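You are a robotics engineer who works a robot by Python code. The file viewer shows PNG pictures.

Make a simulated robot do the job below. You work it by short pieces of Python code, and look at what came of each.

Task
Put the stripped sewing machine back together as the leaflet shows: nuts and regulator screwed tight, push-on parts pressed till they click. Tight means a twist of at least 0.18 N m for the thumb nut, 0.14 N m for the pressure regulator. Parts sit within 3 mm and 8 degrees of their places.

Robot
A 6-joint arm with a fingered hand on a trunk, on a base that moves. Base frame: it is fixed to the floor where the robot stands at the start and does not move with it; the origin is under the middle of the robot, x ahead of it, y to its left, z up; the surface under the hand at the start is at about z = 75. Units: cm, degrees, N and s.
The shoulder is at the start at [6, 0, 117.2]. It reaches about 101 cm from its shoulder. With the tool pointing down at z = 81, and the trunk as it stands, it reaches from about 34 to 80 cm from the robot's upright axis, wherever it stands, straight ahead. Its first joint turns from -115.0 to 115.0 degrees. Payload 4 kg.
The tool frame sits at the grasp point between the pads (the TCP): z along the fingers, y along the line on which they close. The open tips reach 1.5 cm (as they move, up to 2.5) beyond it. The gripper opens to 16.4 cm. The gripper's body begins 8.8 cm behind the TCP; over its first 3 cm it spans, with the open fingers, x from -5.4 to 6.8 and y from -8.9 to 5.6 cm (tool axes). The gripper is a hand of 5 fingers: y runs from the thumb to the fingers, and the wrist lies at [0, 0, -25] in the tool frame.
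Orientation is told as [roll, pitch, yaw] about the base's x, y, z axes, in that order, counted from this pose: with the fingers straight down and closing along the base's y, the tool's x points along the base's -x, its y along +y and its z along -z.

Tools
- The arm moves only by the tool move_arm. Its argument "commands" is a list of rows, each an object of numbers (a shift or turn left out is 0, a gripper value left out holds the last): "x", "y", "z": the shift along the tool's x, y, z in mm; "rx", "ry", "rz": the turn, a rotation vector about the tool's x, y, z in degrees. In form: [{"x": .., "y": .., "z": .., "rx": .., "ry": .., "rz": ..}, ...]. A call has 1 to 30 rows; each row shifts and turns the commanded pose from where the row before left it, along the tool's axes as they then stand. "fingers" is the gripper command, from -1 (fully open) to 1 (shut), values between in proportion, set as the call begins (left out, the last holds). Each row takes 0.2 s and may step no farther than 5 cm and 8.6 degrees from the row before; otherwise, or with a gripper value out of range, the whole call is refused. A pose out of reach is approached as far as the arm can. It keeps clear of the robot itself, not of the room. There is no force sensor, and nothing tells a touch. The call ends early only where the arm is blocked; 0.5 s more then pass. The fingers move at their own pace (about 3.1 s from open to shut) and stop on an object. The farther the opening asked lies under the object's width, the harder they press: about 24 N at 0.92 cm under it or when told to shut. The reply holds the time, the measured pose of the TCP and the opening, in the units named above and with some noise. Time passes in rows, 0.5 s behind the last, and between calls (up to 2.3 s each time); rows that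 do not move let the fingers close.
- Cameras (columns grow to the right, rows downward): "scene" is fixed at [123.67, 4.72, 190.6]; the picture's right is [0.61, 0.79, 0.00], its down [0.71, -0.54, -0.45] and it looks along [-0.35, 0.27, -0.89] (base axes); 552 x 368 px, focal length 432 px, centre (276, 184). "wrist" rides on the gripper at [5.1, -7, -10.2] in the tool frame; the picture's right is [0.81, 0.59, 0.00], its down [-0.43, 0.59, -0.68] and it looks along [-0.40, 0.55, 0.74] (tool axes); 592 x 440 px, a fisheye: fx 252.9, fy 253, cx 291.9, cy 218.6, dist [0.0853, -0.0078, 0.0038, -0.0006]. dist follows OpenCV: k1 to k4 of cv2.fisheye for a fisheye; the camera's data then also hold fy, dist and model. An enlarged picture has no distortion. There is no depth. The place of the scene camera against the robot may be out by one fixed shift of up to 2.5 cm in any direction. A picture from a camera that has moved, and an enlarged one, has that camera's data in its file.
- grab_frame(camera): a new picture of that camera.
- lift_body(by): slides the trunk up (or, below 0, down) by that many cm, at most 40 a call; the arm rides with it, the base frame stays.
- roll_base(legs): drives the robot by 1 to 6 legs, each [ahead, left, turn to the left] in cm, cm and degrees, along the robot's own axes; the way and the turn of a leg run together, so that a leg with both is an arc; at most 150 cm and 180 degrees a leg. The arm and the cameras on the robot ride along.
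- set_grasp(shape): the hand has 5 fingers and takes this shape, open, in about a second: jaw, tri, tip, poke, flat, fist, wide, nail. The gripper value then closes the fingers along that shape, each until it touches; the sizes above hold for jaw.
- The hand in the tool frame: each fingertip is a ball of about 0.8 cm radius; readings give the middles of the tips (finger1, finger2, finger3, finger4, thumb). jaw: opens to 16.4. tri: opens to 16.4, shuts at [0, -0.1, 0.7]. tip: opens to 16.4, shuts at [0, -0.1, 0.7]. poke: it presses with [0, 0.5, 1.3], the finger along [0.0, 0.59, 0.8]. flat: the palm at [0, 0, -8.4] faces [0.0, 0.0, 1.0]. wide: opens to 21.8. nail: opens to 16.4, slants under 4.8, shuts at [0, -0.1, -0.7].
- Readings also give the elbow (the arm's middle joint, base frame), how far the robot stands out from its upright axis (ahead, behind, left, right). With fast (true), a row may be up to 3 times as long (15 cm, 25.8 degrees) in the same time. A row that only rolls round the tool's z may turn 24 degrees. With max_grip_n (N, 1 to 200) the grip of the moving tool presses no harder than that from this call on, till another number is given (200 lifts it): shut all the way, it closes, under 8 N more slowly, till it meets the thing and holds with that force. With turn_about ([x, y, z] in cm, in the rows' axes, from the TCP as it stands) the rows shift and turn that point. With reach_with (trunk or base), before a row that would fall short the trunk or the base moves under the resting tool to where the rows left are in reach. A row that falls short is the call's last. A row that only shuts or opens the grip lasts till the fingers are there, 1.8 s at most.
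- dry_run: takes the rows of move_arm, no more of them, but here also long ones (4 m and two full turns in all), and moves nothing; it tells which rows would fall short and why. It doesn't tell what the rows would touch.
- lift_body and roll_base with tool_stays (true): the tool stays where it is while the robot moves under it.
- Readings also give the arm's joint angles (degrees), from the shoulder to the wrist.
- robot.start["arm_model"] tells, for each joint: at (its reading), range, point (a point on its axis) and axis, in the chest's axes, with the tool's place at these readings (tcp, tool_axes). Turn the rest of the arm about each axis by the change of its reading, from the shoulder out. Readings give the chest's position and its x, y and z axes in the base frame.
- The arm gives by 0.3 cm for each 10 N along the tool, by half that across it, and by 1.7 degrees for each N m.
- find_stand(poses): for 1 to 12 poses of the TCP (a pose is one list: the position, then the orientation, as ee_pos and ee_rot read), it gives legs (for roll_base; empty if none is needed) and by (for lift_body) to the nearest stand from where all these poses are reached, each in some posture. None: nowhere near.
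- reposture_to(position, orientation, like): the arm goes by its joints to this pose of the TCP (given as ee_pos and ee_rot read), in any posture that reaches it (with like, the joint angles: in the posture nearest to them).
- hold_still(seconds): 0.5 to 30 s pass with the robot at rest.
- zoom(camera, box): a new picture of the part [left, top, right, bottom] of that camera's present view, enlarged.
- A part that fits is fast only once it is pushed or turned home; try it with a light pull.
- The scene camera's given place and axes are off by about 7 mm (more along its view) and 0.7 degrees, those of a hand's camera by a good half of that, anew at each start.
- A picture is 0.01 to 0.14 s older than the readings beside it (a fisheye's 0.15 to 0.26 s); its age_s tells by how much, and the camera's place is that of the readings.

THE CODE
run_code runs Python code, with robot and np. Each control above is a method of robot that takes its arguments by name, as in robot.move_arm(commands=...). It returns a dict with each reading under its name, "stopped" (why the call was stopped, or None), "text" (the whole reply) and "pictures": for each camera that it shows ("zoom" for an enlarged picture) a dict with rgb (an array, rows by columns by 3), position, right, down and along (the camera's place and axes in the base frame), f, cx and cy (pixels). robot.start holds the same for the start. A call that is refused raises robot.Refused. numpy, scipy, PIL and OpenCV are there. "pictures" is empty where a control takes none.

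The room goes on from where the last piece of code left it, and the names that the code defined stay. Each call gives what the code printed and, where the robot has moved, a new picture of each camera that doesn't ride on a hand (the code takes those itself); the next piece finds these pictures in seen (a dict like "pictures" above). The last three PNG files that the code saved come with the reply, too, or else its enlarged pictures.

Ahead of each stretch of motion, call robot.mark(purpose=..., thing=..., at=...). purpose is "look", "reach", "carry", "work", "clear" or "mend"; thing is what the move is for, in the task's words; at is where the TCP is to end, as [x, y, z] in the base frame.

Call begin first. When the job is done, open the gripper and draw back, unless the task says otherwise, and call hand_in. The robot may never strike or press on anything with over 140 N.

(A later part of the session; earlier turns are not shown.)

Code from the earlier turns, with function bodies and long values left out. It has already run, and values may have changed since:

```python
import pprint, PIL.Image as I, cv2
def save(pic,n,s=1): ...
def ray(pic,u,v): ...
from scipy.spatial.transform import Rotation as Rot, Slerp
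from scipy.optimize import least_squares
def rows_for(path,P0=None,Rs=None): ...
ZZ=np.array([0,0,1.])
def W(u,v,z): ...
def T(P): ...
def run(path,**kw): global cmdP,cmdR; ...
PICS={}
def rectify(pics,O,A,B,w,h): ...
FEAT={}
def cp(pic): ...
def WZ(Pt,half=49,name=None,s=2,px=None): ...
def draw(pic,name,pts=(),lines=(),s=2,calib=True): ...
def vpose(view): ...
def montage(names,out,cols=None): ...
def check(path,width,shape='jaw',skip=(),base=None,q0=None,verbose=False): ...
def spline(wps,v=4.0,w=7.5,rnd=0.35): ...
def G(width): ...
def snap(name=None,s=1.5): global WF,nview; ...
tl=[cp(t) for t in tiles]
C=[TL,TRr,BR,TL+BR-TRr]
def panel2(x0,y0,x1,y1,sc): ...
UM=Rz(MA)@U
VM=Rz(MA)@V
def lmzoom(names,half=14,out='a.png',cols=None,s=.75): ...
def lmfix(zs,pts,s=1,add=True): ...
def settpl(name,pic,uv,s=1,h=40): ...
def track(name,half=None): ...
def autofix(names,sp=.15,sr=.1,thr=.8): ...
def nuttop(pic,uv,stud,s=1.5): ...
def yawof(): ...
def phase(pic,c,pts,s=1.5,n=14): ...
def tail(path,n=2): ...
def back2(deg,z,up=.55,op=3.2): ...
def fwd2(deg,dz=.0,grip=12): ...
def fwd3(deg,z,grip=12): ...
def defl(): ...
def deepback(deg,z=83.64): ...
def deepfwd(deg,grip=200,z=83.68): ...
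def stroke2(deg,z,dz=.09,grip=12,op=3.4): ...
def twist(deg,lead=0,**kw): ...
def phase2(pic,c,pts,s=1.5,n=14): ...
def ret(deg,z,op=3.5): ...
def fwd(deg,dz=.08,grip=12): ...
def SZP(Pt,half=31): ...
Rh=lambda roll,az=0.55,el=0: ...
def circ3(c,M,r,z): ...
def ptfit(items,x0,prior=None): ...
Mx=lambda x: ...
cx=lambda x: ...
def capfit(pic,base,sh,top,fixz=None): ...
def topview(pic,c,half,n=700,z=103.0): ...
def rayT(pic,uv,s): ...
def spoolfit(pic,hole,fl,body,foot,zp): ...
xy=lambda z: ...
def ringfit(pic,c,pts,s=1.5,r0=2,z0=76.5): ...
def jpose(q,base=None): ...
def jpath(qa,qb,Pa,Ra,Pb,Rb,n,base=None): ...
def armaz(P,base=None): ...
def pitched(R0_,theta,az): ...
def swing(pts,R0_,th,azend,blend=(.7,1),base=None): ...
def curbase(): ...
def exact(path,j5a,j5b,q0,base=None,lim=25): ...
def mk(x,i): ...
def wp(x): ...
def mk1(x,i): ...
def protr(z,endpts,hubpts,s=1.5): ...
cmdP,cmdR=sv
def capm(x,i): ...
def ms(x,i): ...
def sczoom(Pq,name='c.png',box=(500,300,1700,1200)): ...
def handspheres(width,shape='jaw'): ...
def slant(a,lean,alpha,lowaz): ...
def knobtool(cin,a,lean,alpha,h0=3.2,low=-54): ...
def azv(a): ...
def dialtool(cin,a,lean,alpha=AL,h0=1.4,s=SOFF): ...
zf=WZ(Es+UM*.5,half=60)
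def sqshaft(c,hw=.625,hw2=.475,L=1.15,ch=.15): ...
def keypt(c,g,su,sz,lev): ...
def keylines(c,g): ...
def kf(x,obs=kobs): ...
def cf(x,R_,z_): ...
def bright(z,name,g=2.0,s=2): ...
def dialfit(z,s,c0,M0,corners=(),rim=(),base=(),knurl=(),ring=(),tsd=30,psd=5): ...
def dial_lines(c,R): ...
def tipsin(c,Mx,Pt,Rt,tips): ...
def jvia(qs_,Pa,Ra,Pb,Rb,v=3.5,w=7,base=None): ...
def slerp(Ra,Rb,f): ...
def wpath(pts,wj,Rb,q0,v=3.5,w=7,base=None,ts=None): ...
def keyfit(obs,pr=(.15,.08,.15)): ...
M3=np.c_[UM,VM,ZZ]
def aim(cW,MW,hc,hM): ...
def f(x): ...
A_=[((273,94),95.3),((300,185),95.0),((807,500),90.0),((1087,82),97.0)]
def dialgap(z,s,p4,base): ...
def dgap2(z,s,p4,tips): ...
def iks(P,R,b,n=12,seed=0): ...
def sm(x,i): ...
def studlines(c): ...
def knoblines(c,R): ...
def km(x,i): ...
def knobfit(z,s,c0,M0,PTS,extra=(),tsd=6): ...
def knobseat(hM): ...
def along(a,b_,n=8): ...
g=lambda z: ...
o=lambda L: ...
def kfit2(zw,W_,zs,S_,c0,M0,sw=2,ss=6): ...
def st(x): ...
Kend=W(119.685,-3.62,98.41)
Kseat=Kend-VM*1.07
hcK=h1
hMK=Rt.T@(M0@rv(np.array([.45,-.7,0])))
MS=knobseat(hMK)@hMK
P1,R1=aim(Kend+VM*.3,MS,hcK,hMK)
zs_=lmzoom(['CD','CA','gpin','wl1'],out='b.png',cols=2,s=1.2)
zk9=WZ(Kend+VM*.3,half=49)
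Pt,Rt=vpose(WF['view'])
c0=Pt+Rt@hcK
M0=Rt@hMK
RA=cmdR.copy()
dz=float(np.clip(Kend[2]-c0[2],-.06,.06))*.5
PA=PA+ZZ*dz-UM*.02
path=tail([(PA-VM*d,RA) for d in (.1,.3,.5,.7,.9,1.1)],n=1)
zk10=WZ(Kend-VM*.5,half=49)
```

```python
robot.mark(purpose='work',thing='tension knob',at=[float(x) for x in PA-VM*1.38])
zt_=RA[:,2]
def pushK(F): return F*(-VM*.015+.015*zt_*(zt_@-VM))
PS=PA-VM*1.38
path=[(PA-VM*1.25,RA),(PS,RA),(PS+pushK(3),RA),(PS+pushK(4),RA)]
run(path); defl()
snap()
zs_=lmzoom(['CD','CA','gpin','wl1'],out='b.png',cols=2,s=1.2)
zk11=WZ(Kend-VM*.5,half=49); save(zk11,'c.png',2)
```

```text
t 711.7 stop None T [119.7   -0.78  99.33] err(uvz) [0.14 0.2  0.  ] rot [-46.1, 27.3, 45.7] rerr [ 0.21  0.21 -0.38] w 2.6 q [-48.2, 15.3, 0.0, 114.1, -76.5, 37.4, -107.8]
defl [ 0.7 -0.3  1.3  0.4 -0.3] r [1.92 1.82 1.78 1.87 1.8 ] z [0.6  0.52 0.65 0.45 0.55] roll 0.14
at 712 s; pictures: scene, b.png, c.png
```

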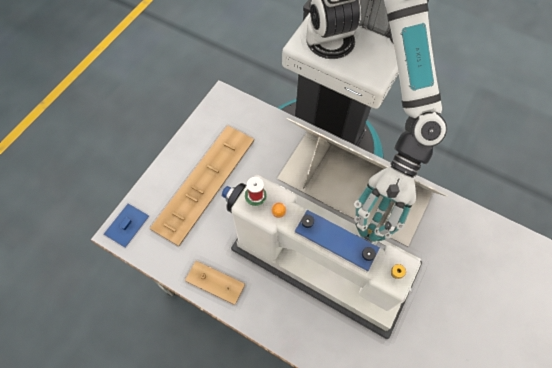

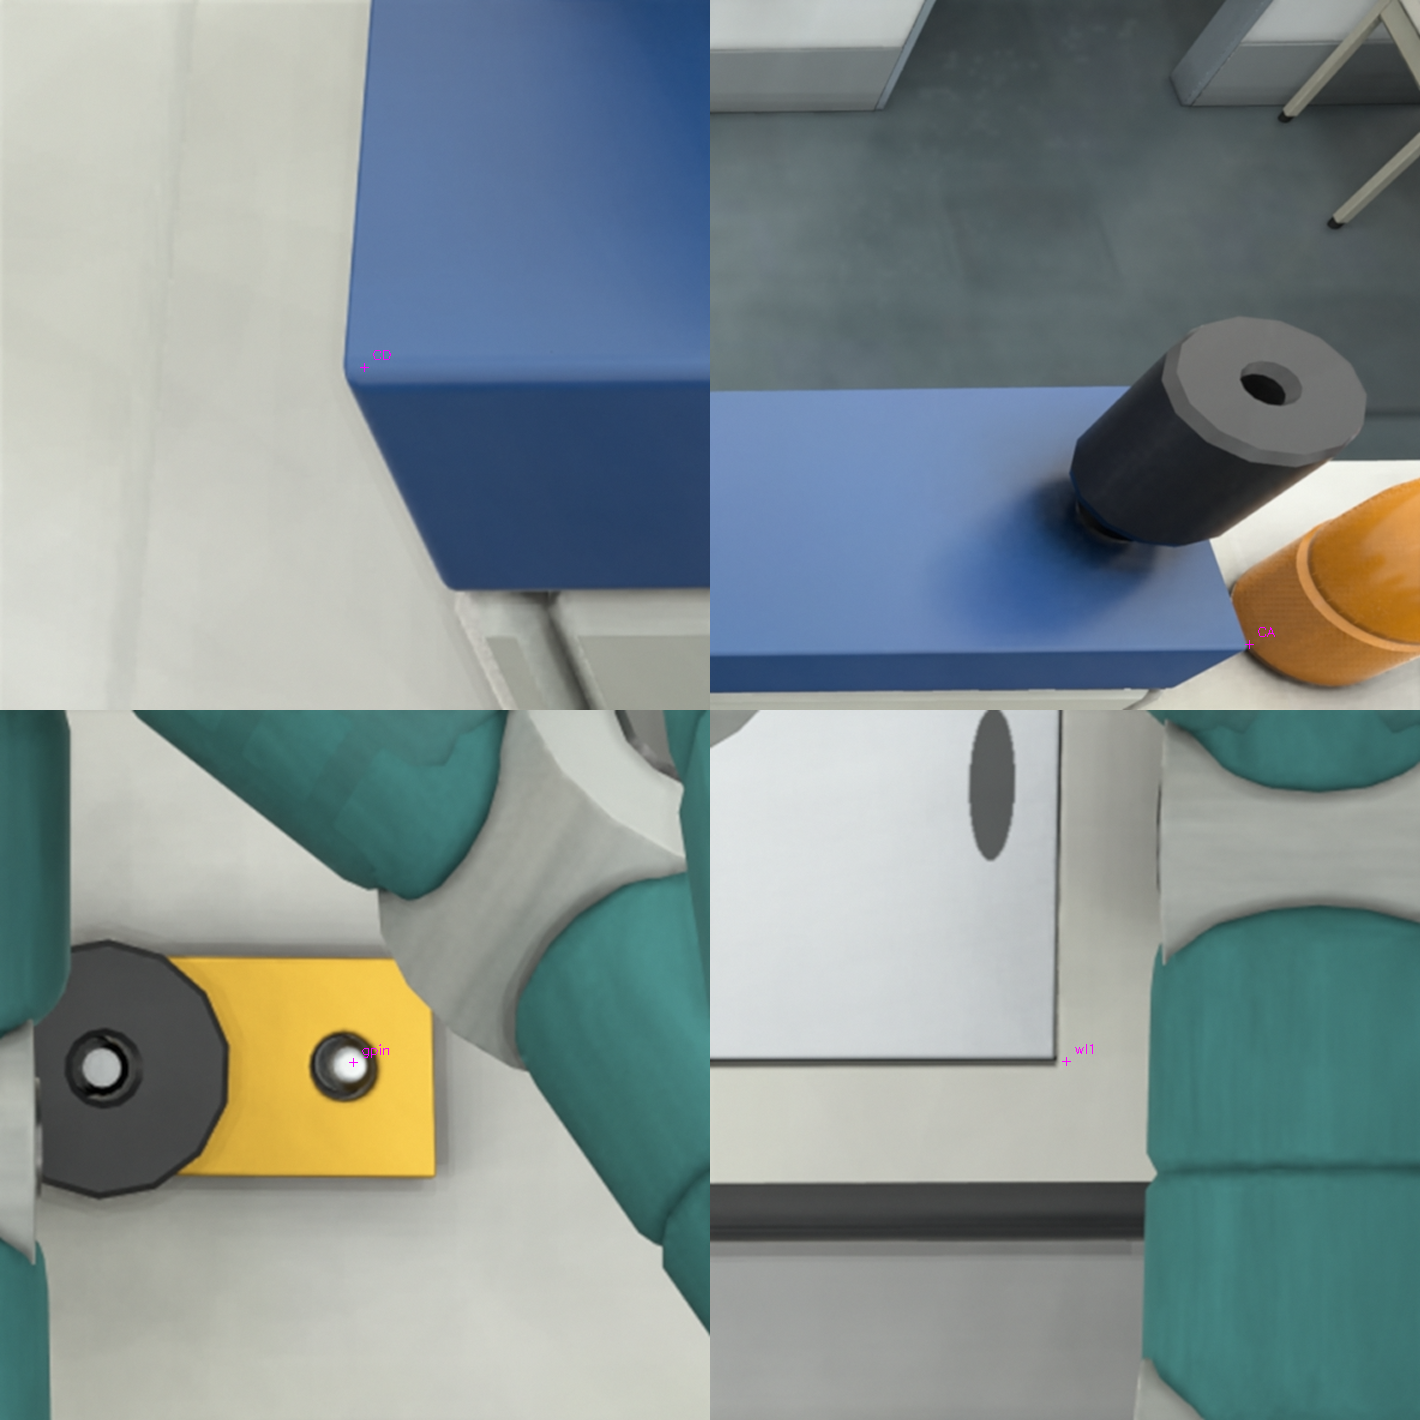

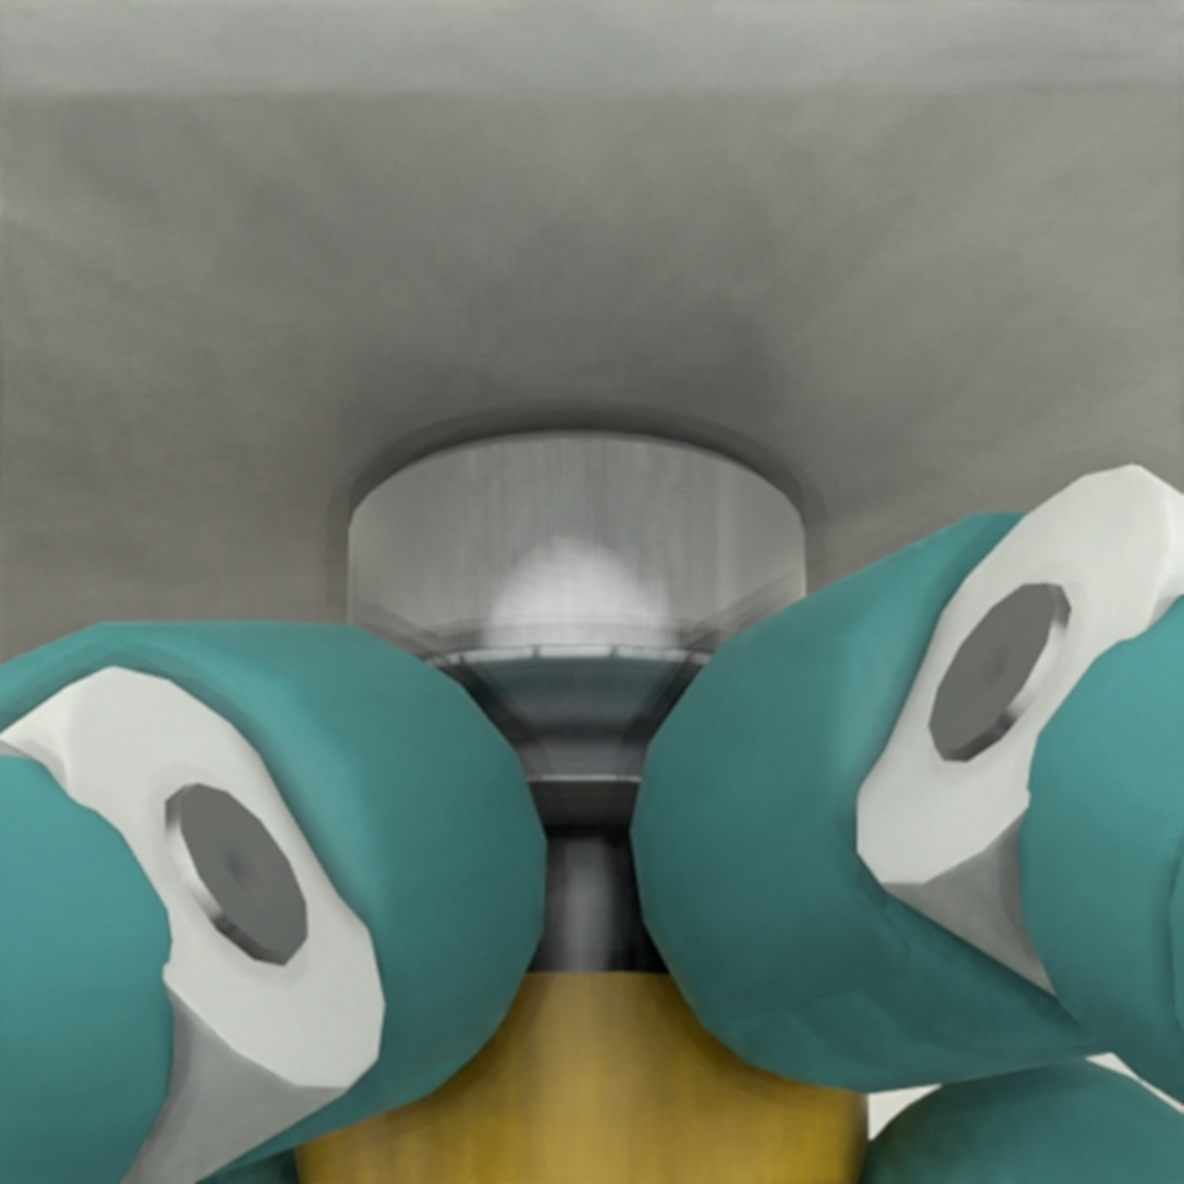

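```python
lmfix(zs_,{'CD':(347,379),'CA':(1250,648),'gpin':(348,1066),'wl1':(1058,1063)},s=1.2,add=False)
Pt,Rt=vpose(WF['view']); c0=Pt+Rt@hcK; print('knob',T(c0),'seat',T(Kseat))
path=[(PS+pushK(F),RA) for F in (6,12,19,26,32,36,37,37)]
run(path,max_grip_n=16,fingers=G(1.7)); defl()
snap()
zs_=lmzoom(['CD','CA','gpin','wl1'],out='b.png',cols=2,s=1.2)
zk12=WZ(Kend-VM*.5,half=49); save(zk12,'c.png',2)
```

```text
fix [-0.05 -0.06 -0.01] [0.05 0.07 0.09] res mm [0.07 0.05 0.15 0.21]
knob [119.73  -4.61  98.45] seat [119.7   -4.69  98.41]
t 713.5 stop None T [119.58  -0.96  99.37] err(uvz) [0.01 0.82 0.28] rot [-46.2, 27.5, 45.9] rerr [ 0.    0.29 -0.13] w 2.61 q [-48.0, 15.8, 0.0, 113.5, -76.2, 37.2, -108.4]
defl [ 2.3 -0.3  3.3  0.4  1.5] r [1.88 1.82 1.86 1.87 1.57] z [0.43 0.52 0.55 0.45 0.51] roll -0.13
at 714 s; pictures: scene, b.png, c.png
```

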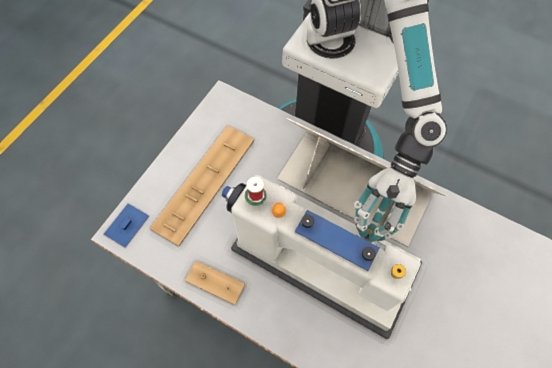

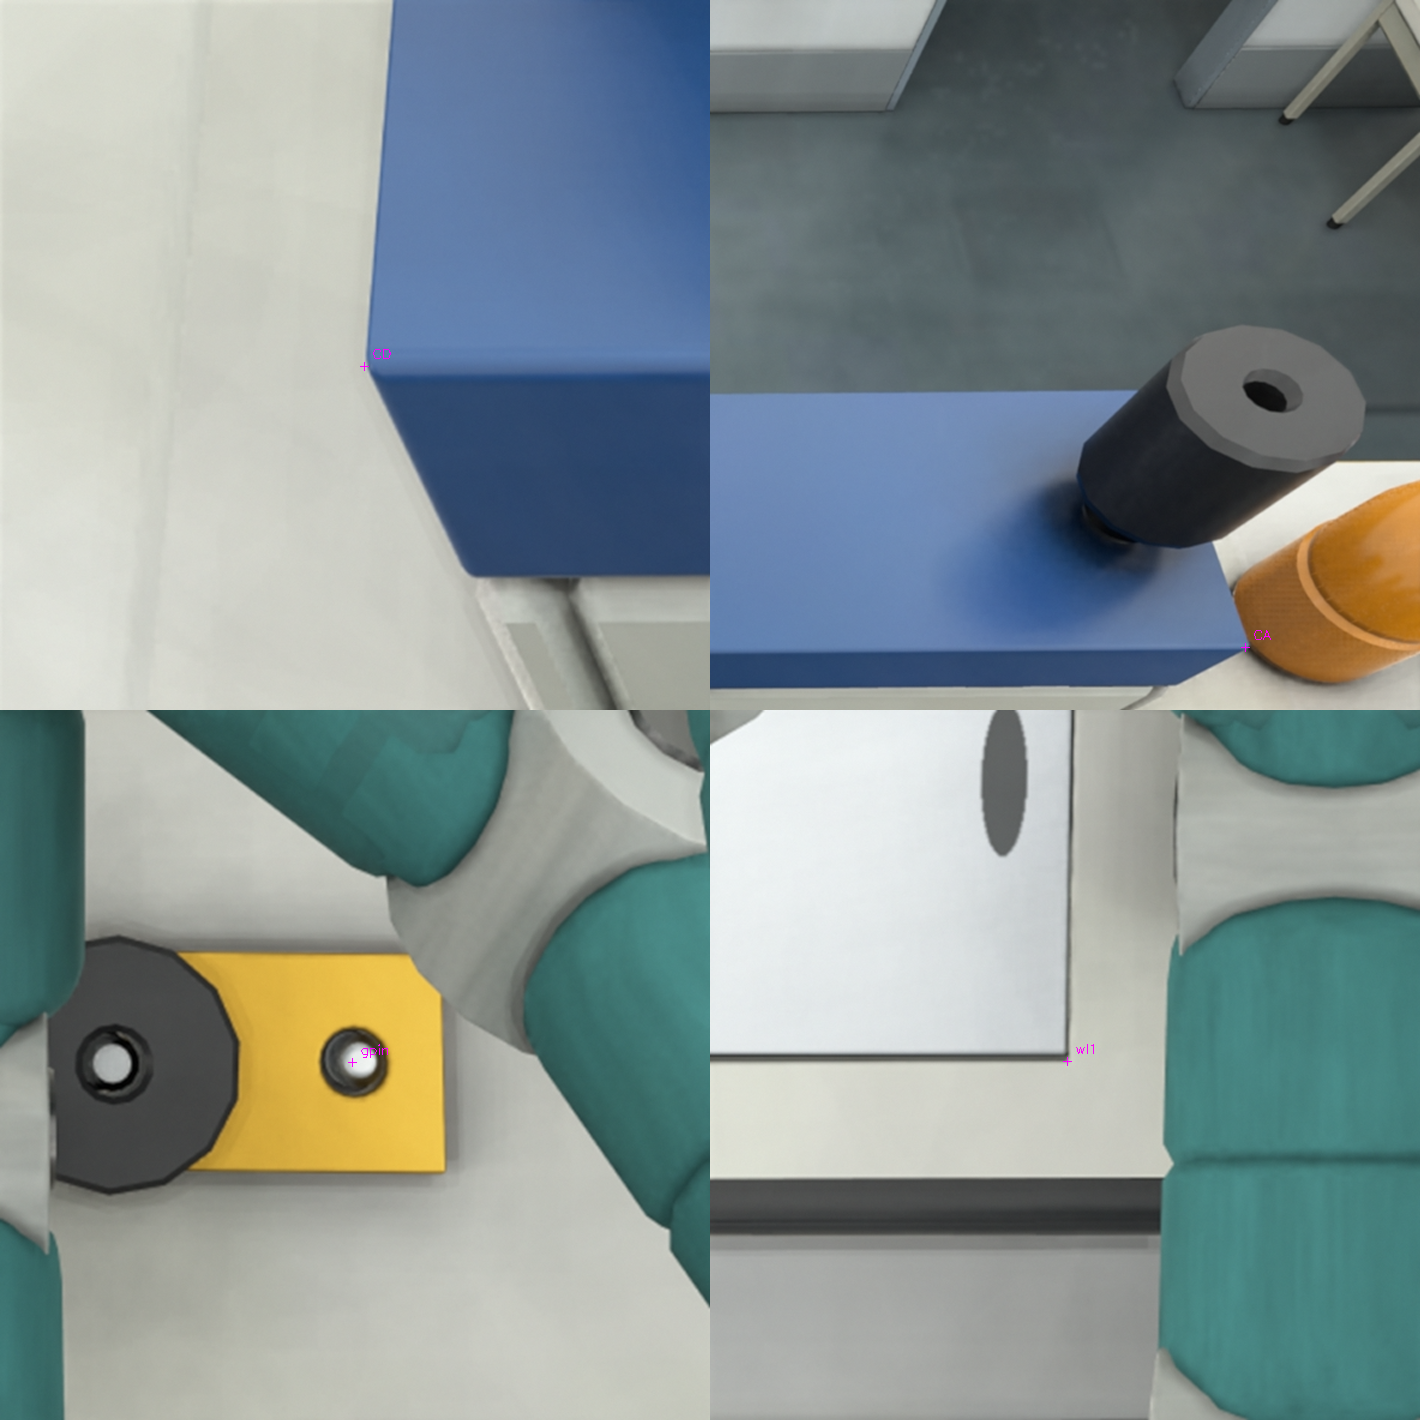

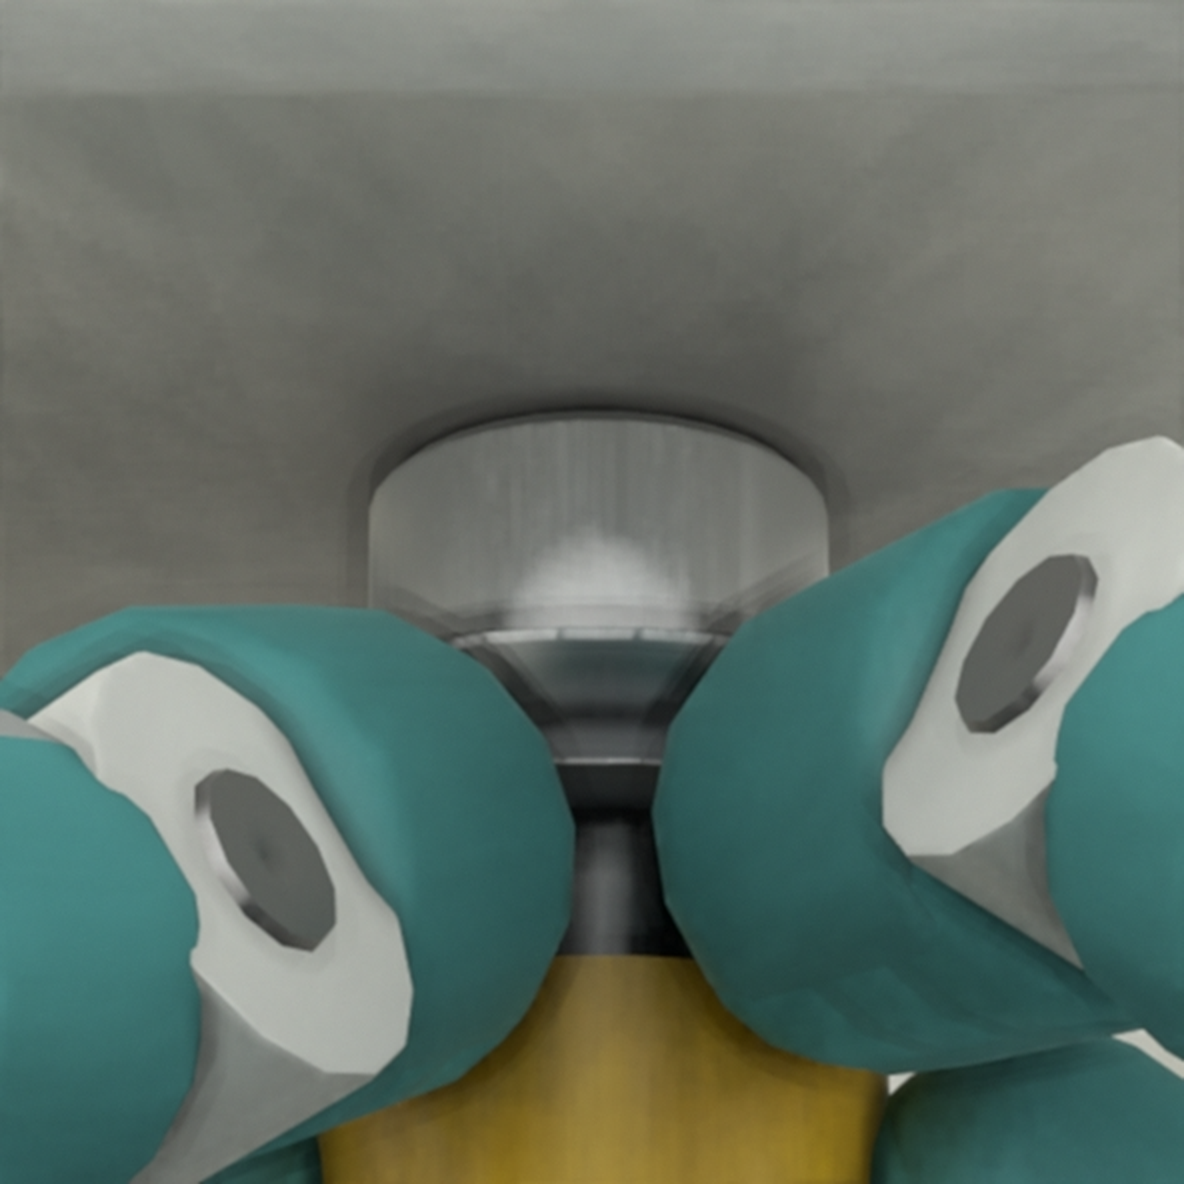

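```python
lmfix(zs_,{'CD':(369,372),'CA':(1250,647),'gpin':(358,1061),'wl1':(1069,1058)},s=1.2,add=False)
Pt,Rt=vpose(WF['view']); c0=Pt+Rt@hcK; print('knob',T(c0),'seat',T(Kseat))
PN=PS-VM*.03
path=[(PN+pushK(F),RA) for F in (26,15,6,0,-3,-5,-5)]
run(path,max_grip_n=9); defl()
snap()
zs_=lmzoom(['CD','CA','gpin','wl1'],out='b.png',cols=2,s=1.2)
zk13=WZ(Kend-VM*.5,half=49); save(zk13,'c.png',2)
```

```text
fix [ 0.   -0.02  0.  ] [ 0.11 -0.02  0.03] res mm [0.14 0.05 0.23 0.25]
knob [119.71  -4.72  98.49] seat [119.7   -4.69  98.41]
t 715.0 stop None T [119.54  -0.96  99.29] err(uvz) [-0.02 -0.18 -0.1 ] rot [-46.3, 27.5, 45.9] rerr [-0.06  0.22 -0.08] w 2.56 q [-48.3, 15.2, 0.0, 114.2, -76.8, 37.3, -107.5]
defl [ 0.3 -0.3  3.3  0.4 -0.7] r [1.84 1.82 1.86 1.87 1.71] z [0.58 0.52 0.55 0.45 0.52] roll -0.13
at 715 s; pictures: scene, b.png, c.png
```

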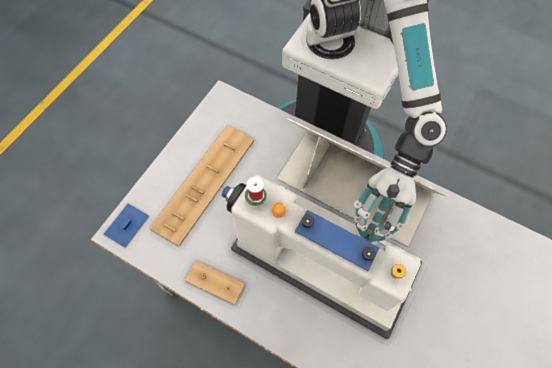

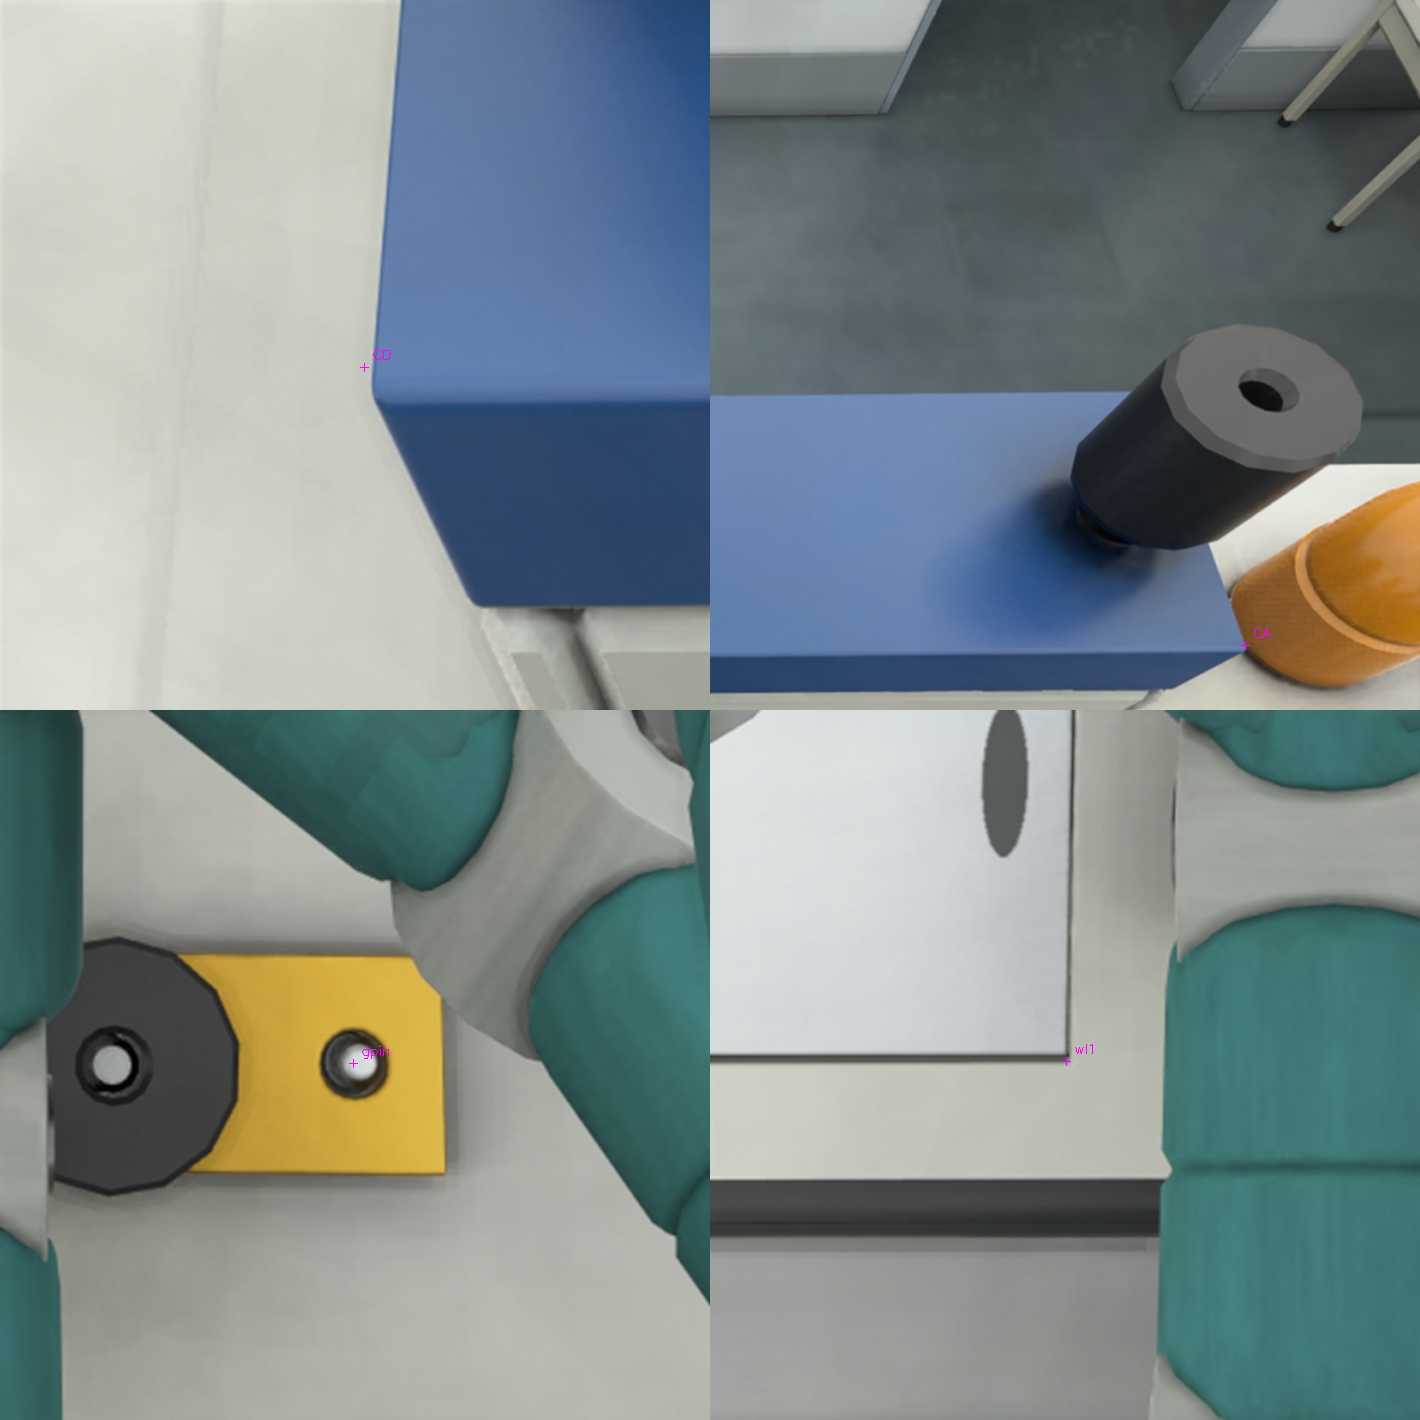

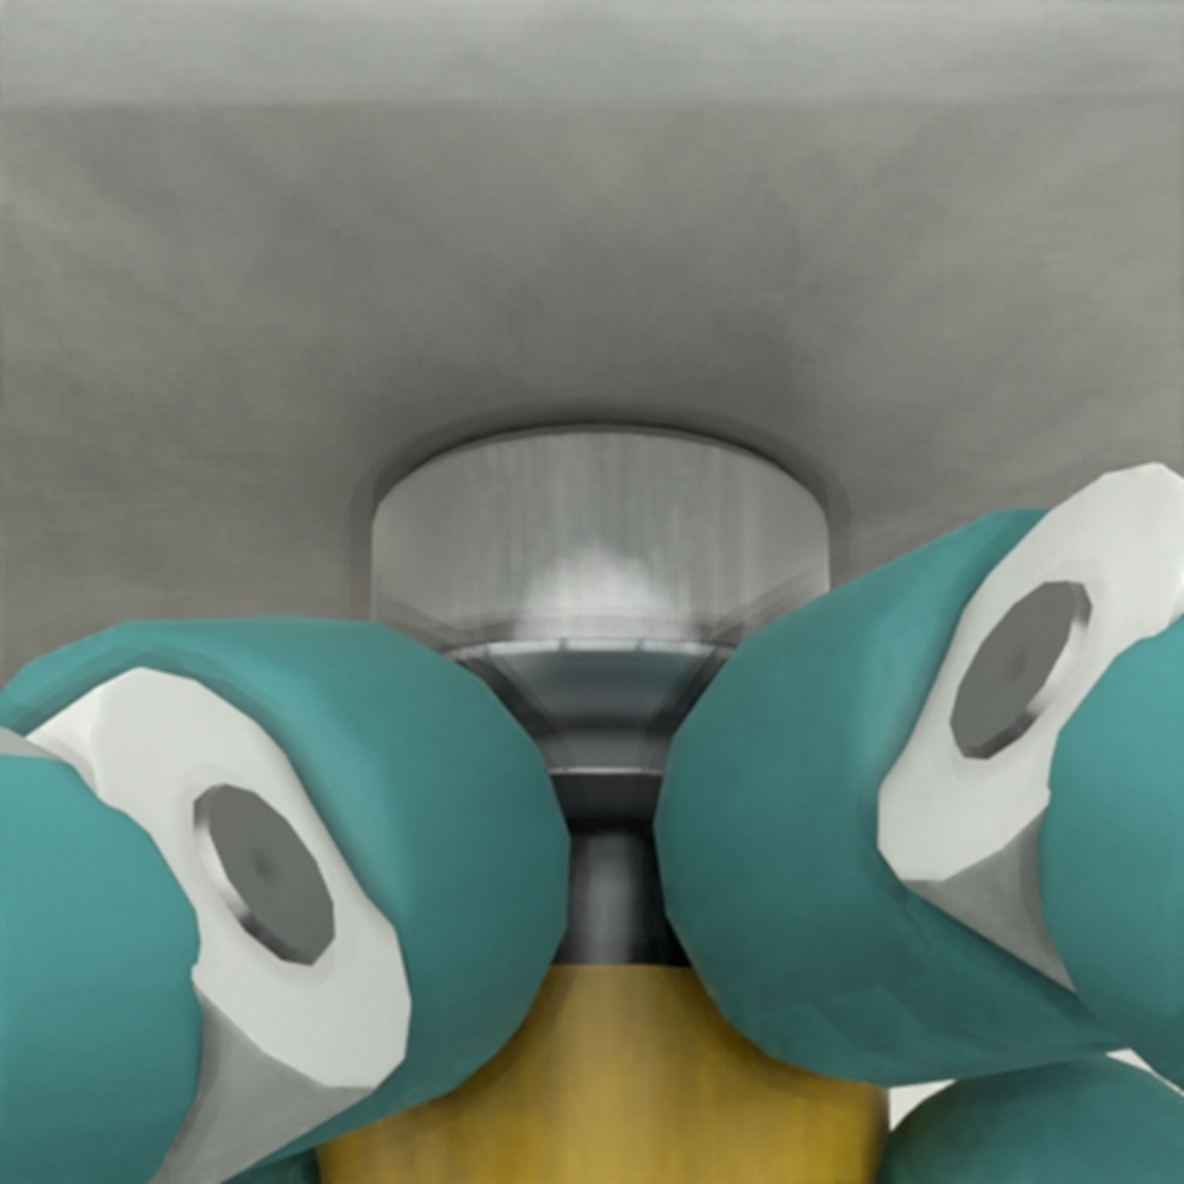

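```python
print({k:T(v) for k,v in FEAT.items() if k.startswith('fp')})
print([k for k in PICS if 'face' in k or 'end' in k or 'peg' in k])
save(PICS['face_a'],'t0.png',1.3); save(PICS['face_b'],'t1.png',1.3); save(PICS['end_a'],'t2.png',1.3); save(PICS['peg_a'],'t3.png',1.3)
montage(['t0.png','t1.png','t2.png','t3.png'],'a.png',2)
I.fromarray(panel2(0,0,1600,1150,1.1).astype(np.uint8)).save('b.png')
zf=SZP(W(60,-24.2,75.5),half=31); save(zf,'c.png',2.2)
for k in ('face_a','face_b','end_a','peg_a'): print(k,T(cp(PICS[k])['position']))
```

```text
{'fp1': array([ 56.18, -18.84,  75.24]), 'fp3': array([ 63.98, -29.57,  75.32]), 'fp4': array([ 56.25, -29.68,  75.27]), 'fp2': array([ 63.81, -18.77,  75.24])}
['face_a', 'end_a', 'peg_a', 'face_b']
Traceback (most recent call last):
  File "code429", line 5, in <module>
    I.fromarray(panel2(0,0,1600,1150,1.1).astype(np.uint8)).save('b.png')
                ~~~~~~^^^^^^^^^^^^^^^^^^^
  File "code71", line 6, in panel2
    def panel2(x0,y0,x1,y1,sc): return rectify(tl,C[0]+A_*x0/1600+B_*y0/1150,A_*(x1-x0)/1600,B_*(y1-y0)/1150,int((x1-x0)*sc),int((y1-y0)*sc))
                                                       ~~~~~^~~~~
TypeError: unsupported operand type(s) for /: 'list' and 'int'
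at 715 s; pictures: a.png
```

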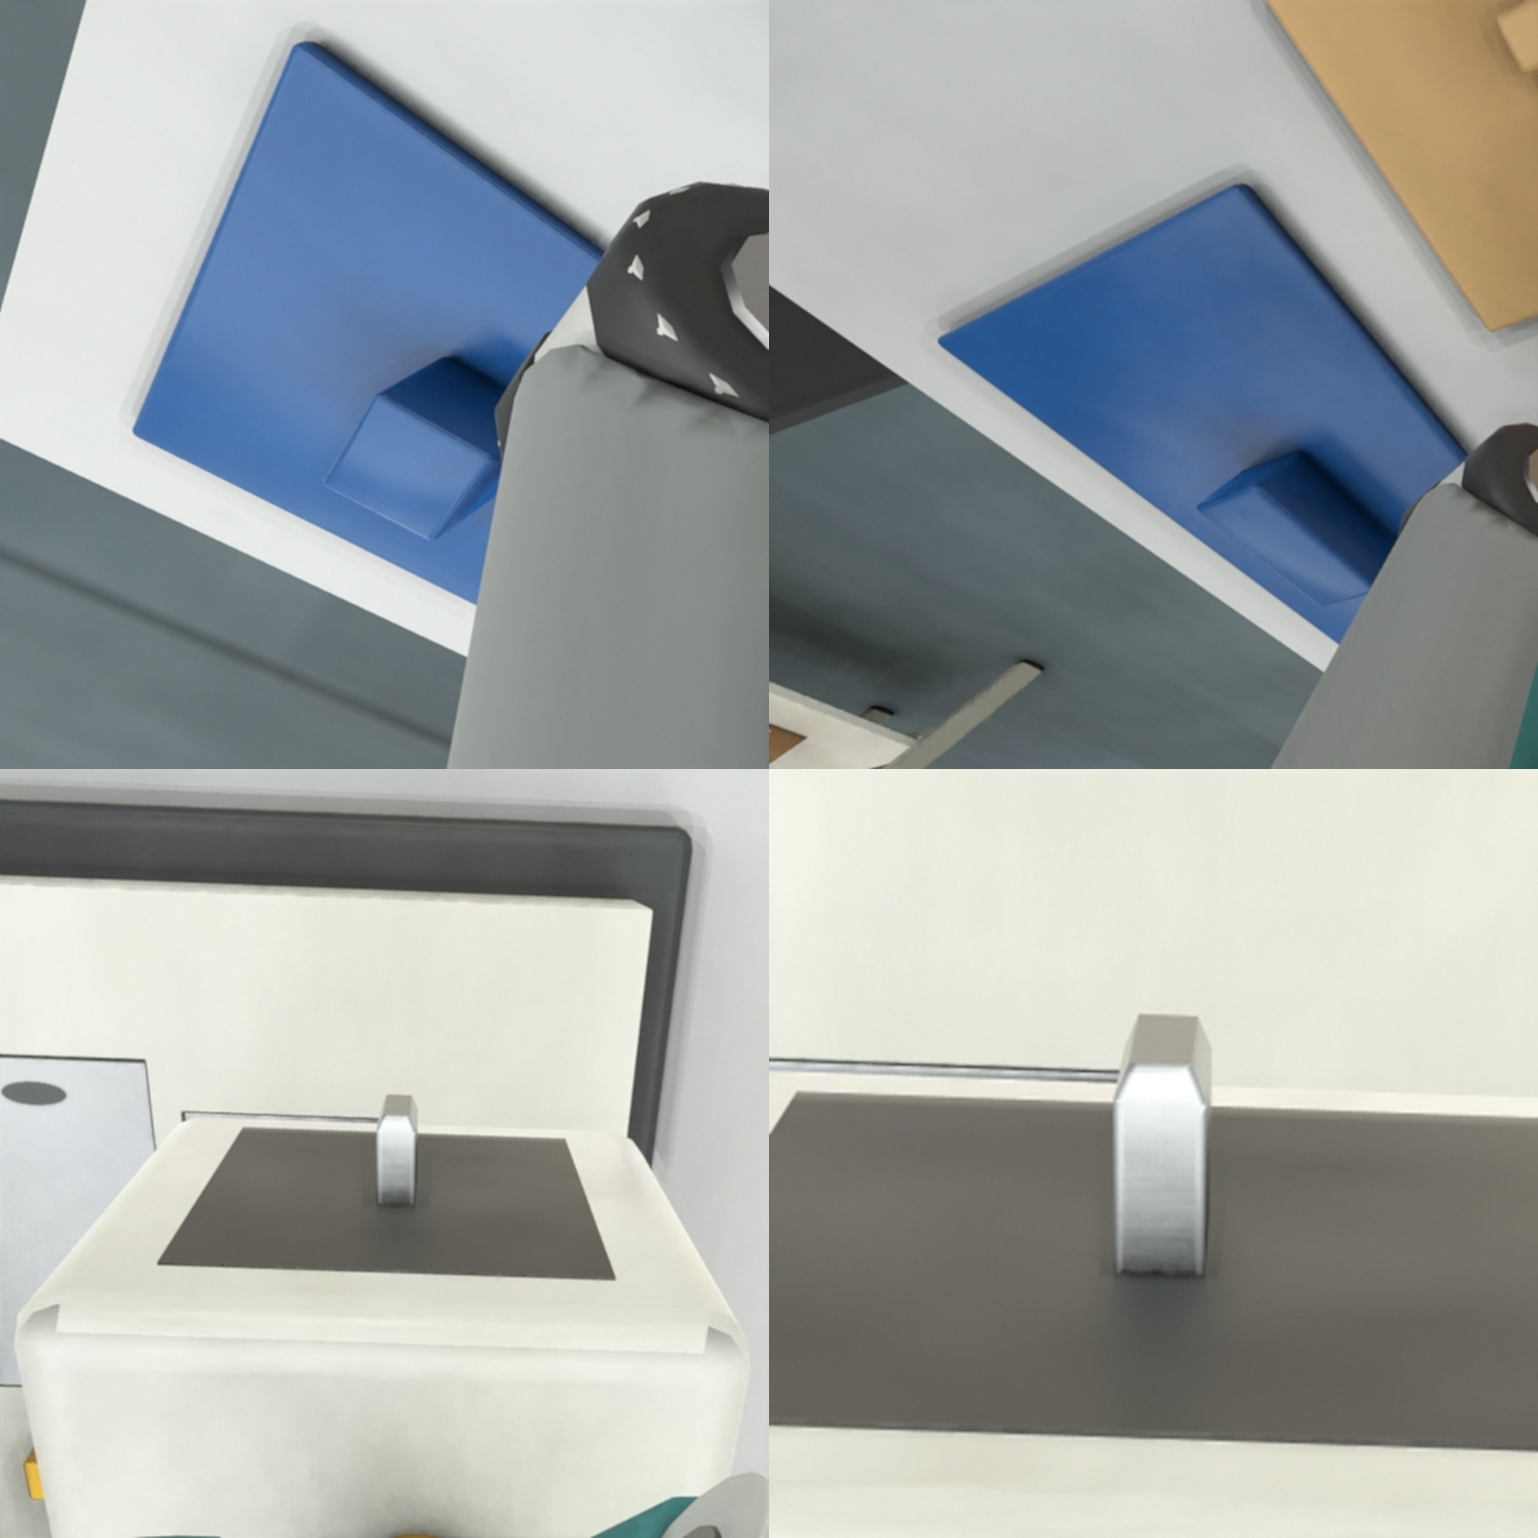

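```python
print(type(C),np.shape(C),A_, type(tl))
try:
    print(C)
    for i in range(1,len(C)): print(np.array(C[i])-np.array(C[0]))
except Exception as e: print(e)
zf=SZP(W(60,-24.2,75.5),half=31); save(zf,'c.png',2.2)
for k in ('face_a','face_b','end_a','peg_a'): print(k,T(cp(PICS[k])['position']))
```

```text
<class 'list'> (4, 3) [((273, 94), 95.3), ((300, 185), 95.0), ((807, 500), 90.0), ((1087, 82), 97.0)] <class 'list'>
[array([116.37,  61.94, 101.3 ]), array([ 77.73,  46.26, 101.3 ]), array([72.32, 60.47, 75.2 ]), array([110.96,  76.14,  75.2 ])]
[-38.64 -15.68   0.  ]
[-44.05  -1.47 -26.1 ]
[ -5.41  14.21 -26.1 ]
face_a [63.72 -3.63 90.22]
face_b [ 72.81 -20.06  86.15]
end_a [136.39  -8.44 119.26]
peg_a [136.39  -8.44 119.26]
at 715 s; pictures: c.png
```

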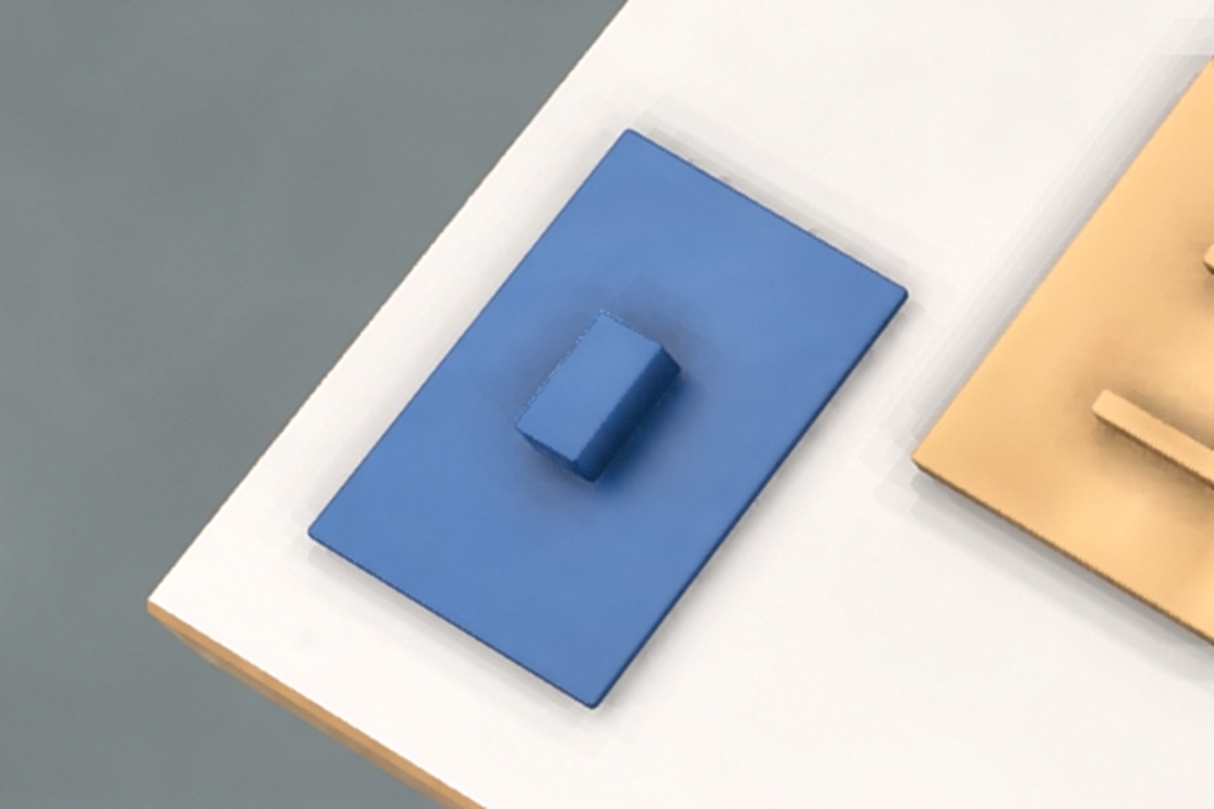

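```python
_A=C[1]-C[0]; _B=C[3]-C[0]
print(type(tl[0]))
def panel3(x0,y0,x1,y1,sc): return rectify(tl,C[0]+_A*x0/1600+_B*y0/1150,_A*(x1-x0)/1600,_B*(y1-y0)/1150,int((x1-x0)*sc),int((y1-y0)*sc))
try:
    I.fromarray(panel3(0,0,1600,1150,1.1).astype(np.uint8)).save('b.png')
except Exception as e:
    import traceback; traceback.print_exc()
```

```text
<class 'dict'>
at 715 s; pictures: b.png
```

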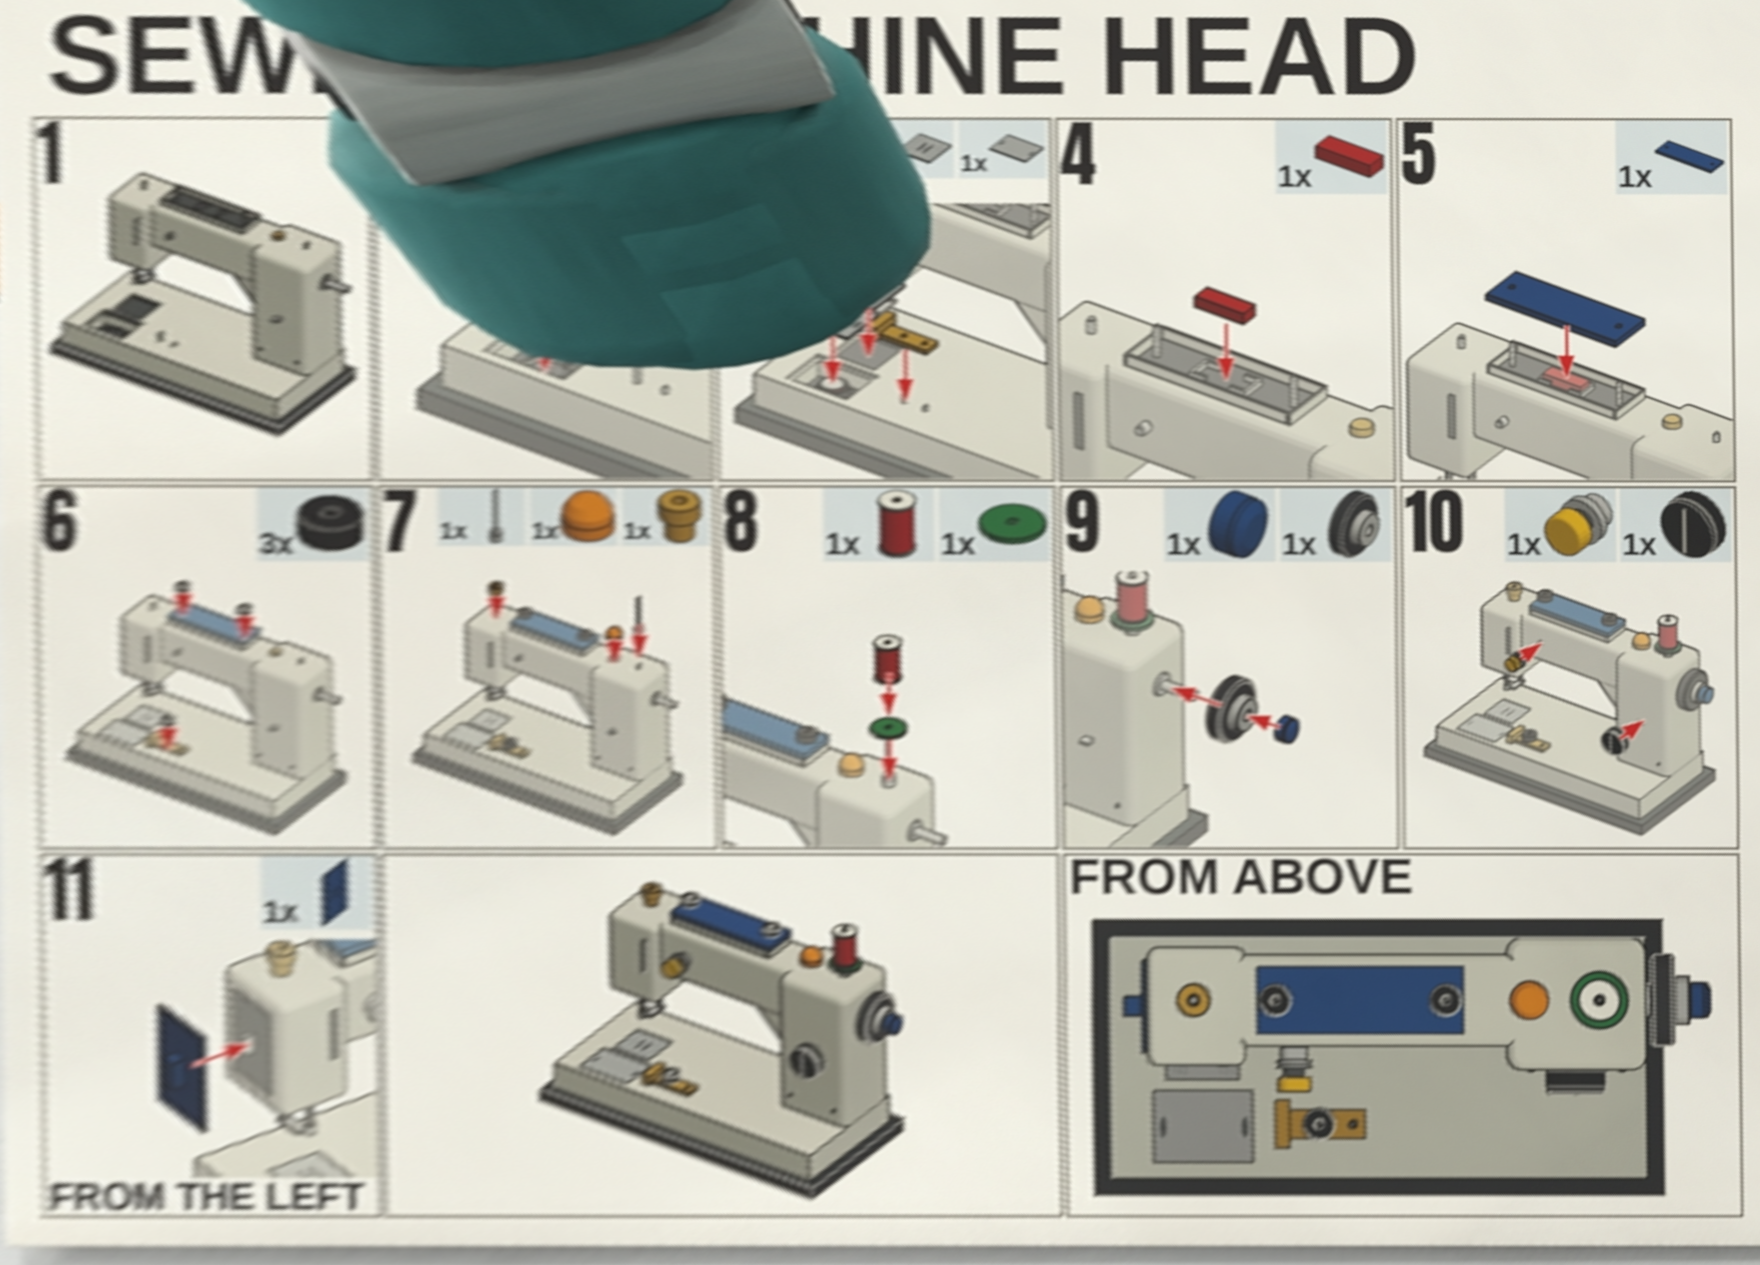

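```python
def plM(yaw): return np.c_[W(np.cos(np.radians(yaw)),np.sin(np.radians(yaw)),0),W(-np.sin(np.radians(yaw)),np.cos(np.radians(yaw)),0),ZZ]
print(W(0,0,0))
def plpt(x,kind,su,sv):
    c=W(x[0],x[1],74.9); M=plM(x[2])
    if kind=='p': return c+M@np.array([su*x[3]/2,sv*x[4]/2,x[5]])
    if kind=='t': return c+M@np.array([su*x[6]/2,sv*x[7]/2,x[8]])
    if kind=='b': return c+M@np.array([su*x[6]/2,sv*x[7]/2,x[5]])
obs=[(zf,2.2,[('t',-1,1,604,311),('t',1,1,663,346),('t',1,-1,574,463),('t',-1,-1,515,427),('b',1,1,680,370),('b',1,-1,594,483),('p',-1,1,627,127),('p',1,1,908,291),('p',1,-1,594,706),('p',-1,-1,307,533)]),
 (PICS['face_a'],1.3,[('t',1,-1,326,483),('t',1,1,379,395),('t',-1,1,492,460),('t',-1,-1,434,540),('b',1,1,453,356),('p',1,1,296,45),('p',1,-1,133,432)]),
 (PICS['face_b'],1.3,[('t',1,-1,1199-769,507),('t',1,1,0,0),('p',1,-1,1237-769,186),('p',-1,-1,939-769,342)][2:])]
def f(x):
    r=[]
    for k,(pic,s,L) in enumerate(obs):
        for kind,su,sv,a,b in L:
            X=plpt(x,kind,su,sv)+(M3@np.r_[x[9+2*k:11+2*k],0] if k<3 else 0)
            o,d=ray(cp(pic),a/s,b/s); r.append(np.cross(X-o,d)/.03)
    return np.r_[np.concatenate(r),x[9:]/.15,(x[5]-.38)/.05]
s_=least_squares(f,np.r_[60.05,-24.2,0,7.7,10.8,.35,1.7,3,2,np.zeros(6)]); print(np.round(s_.x,2)); print(np.round(np.linalg.norm(f(s_.x)[:-7].reshape(-1,3),axis=1)*.03,2))
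xF=s_.x
def pllines(c,M,x=None):
    x=xF if x is None else x
    sq=[(-1,-1),(1,-1),(1,1),(-1,1),(-1,-1)]
    def box(a,b,z): 
        P=[c+M@np.array([su*a/2,sv*b/2,z]) for su,sv in sq]; return np.concatenate([np.linspace(p,q,8) for p,q in zip(P,P[1:])])
    return [box(x[3],x[4],x[5]),box(x[6],x[7],x[8]),box(x[6],x[7],x[5])]
cF=W(xF[0],xF[1],74.9); MF=plM(xF[2])
draw(zf,'t0.png',lines=pllines(cF,MF),s=1.4); draw(PICS['face_a'],'t1.png',lines=pllines(cF,MF),s=1.3); draw(PICS['face_b'],'t2.png',lines=pllines(cF,MF),s=1.3); montage(['t1.png','t2.png','t0.png'],'a.png',2)
```

```text
[0. 0. 0.]
[ 62.33 -19.15   0.32   3.9    9.93   4.6    0.42   2.69   5.78  -0.16  -5.63  -2.53   0.95   2.69   4.68]
[0.7  0.34 0.37 0.68 0.37 0.4  1.67 1.56 1.59 1.65 0.56 0.64 2.15 2.12 0.7  3.03 3.48 0.32 0.24]
at 715 s; pictures: a.png
```

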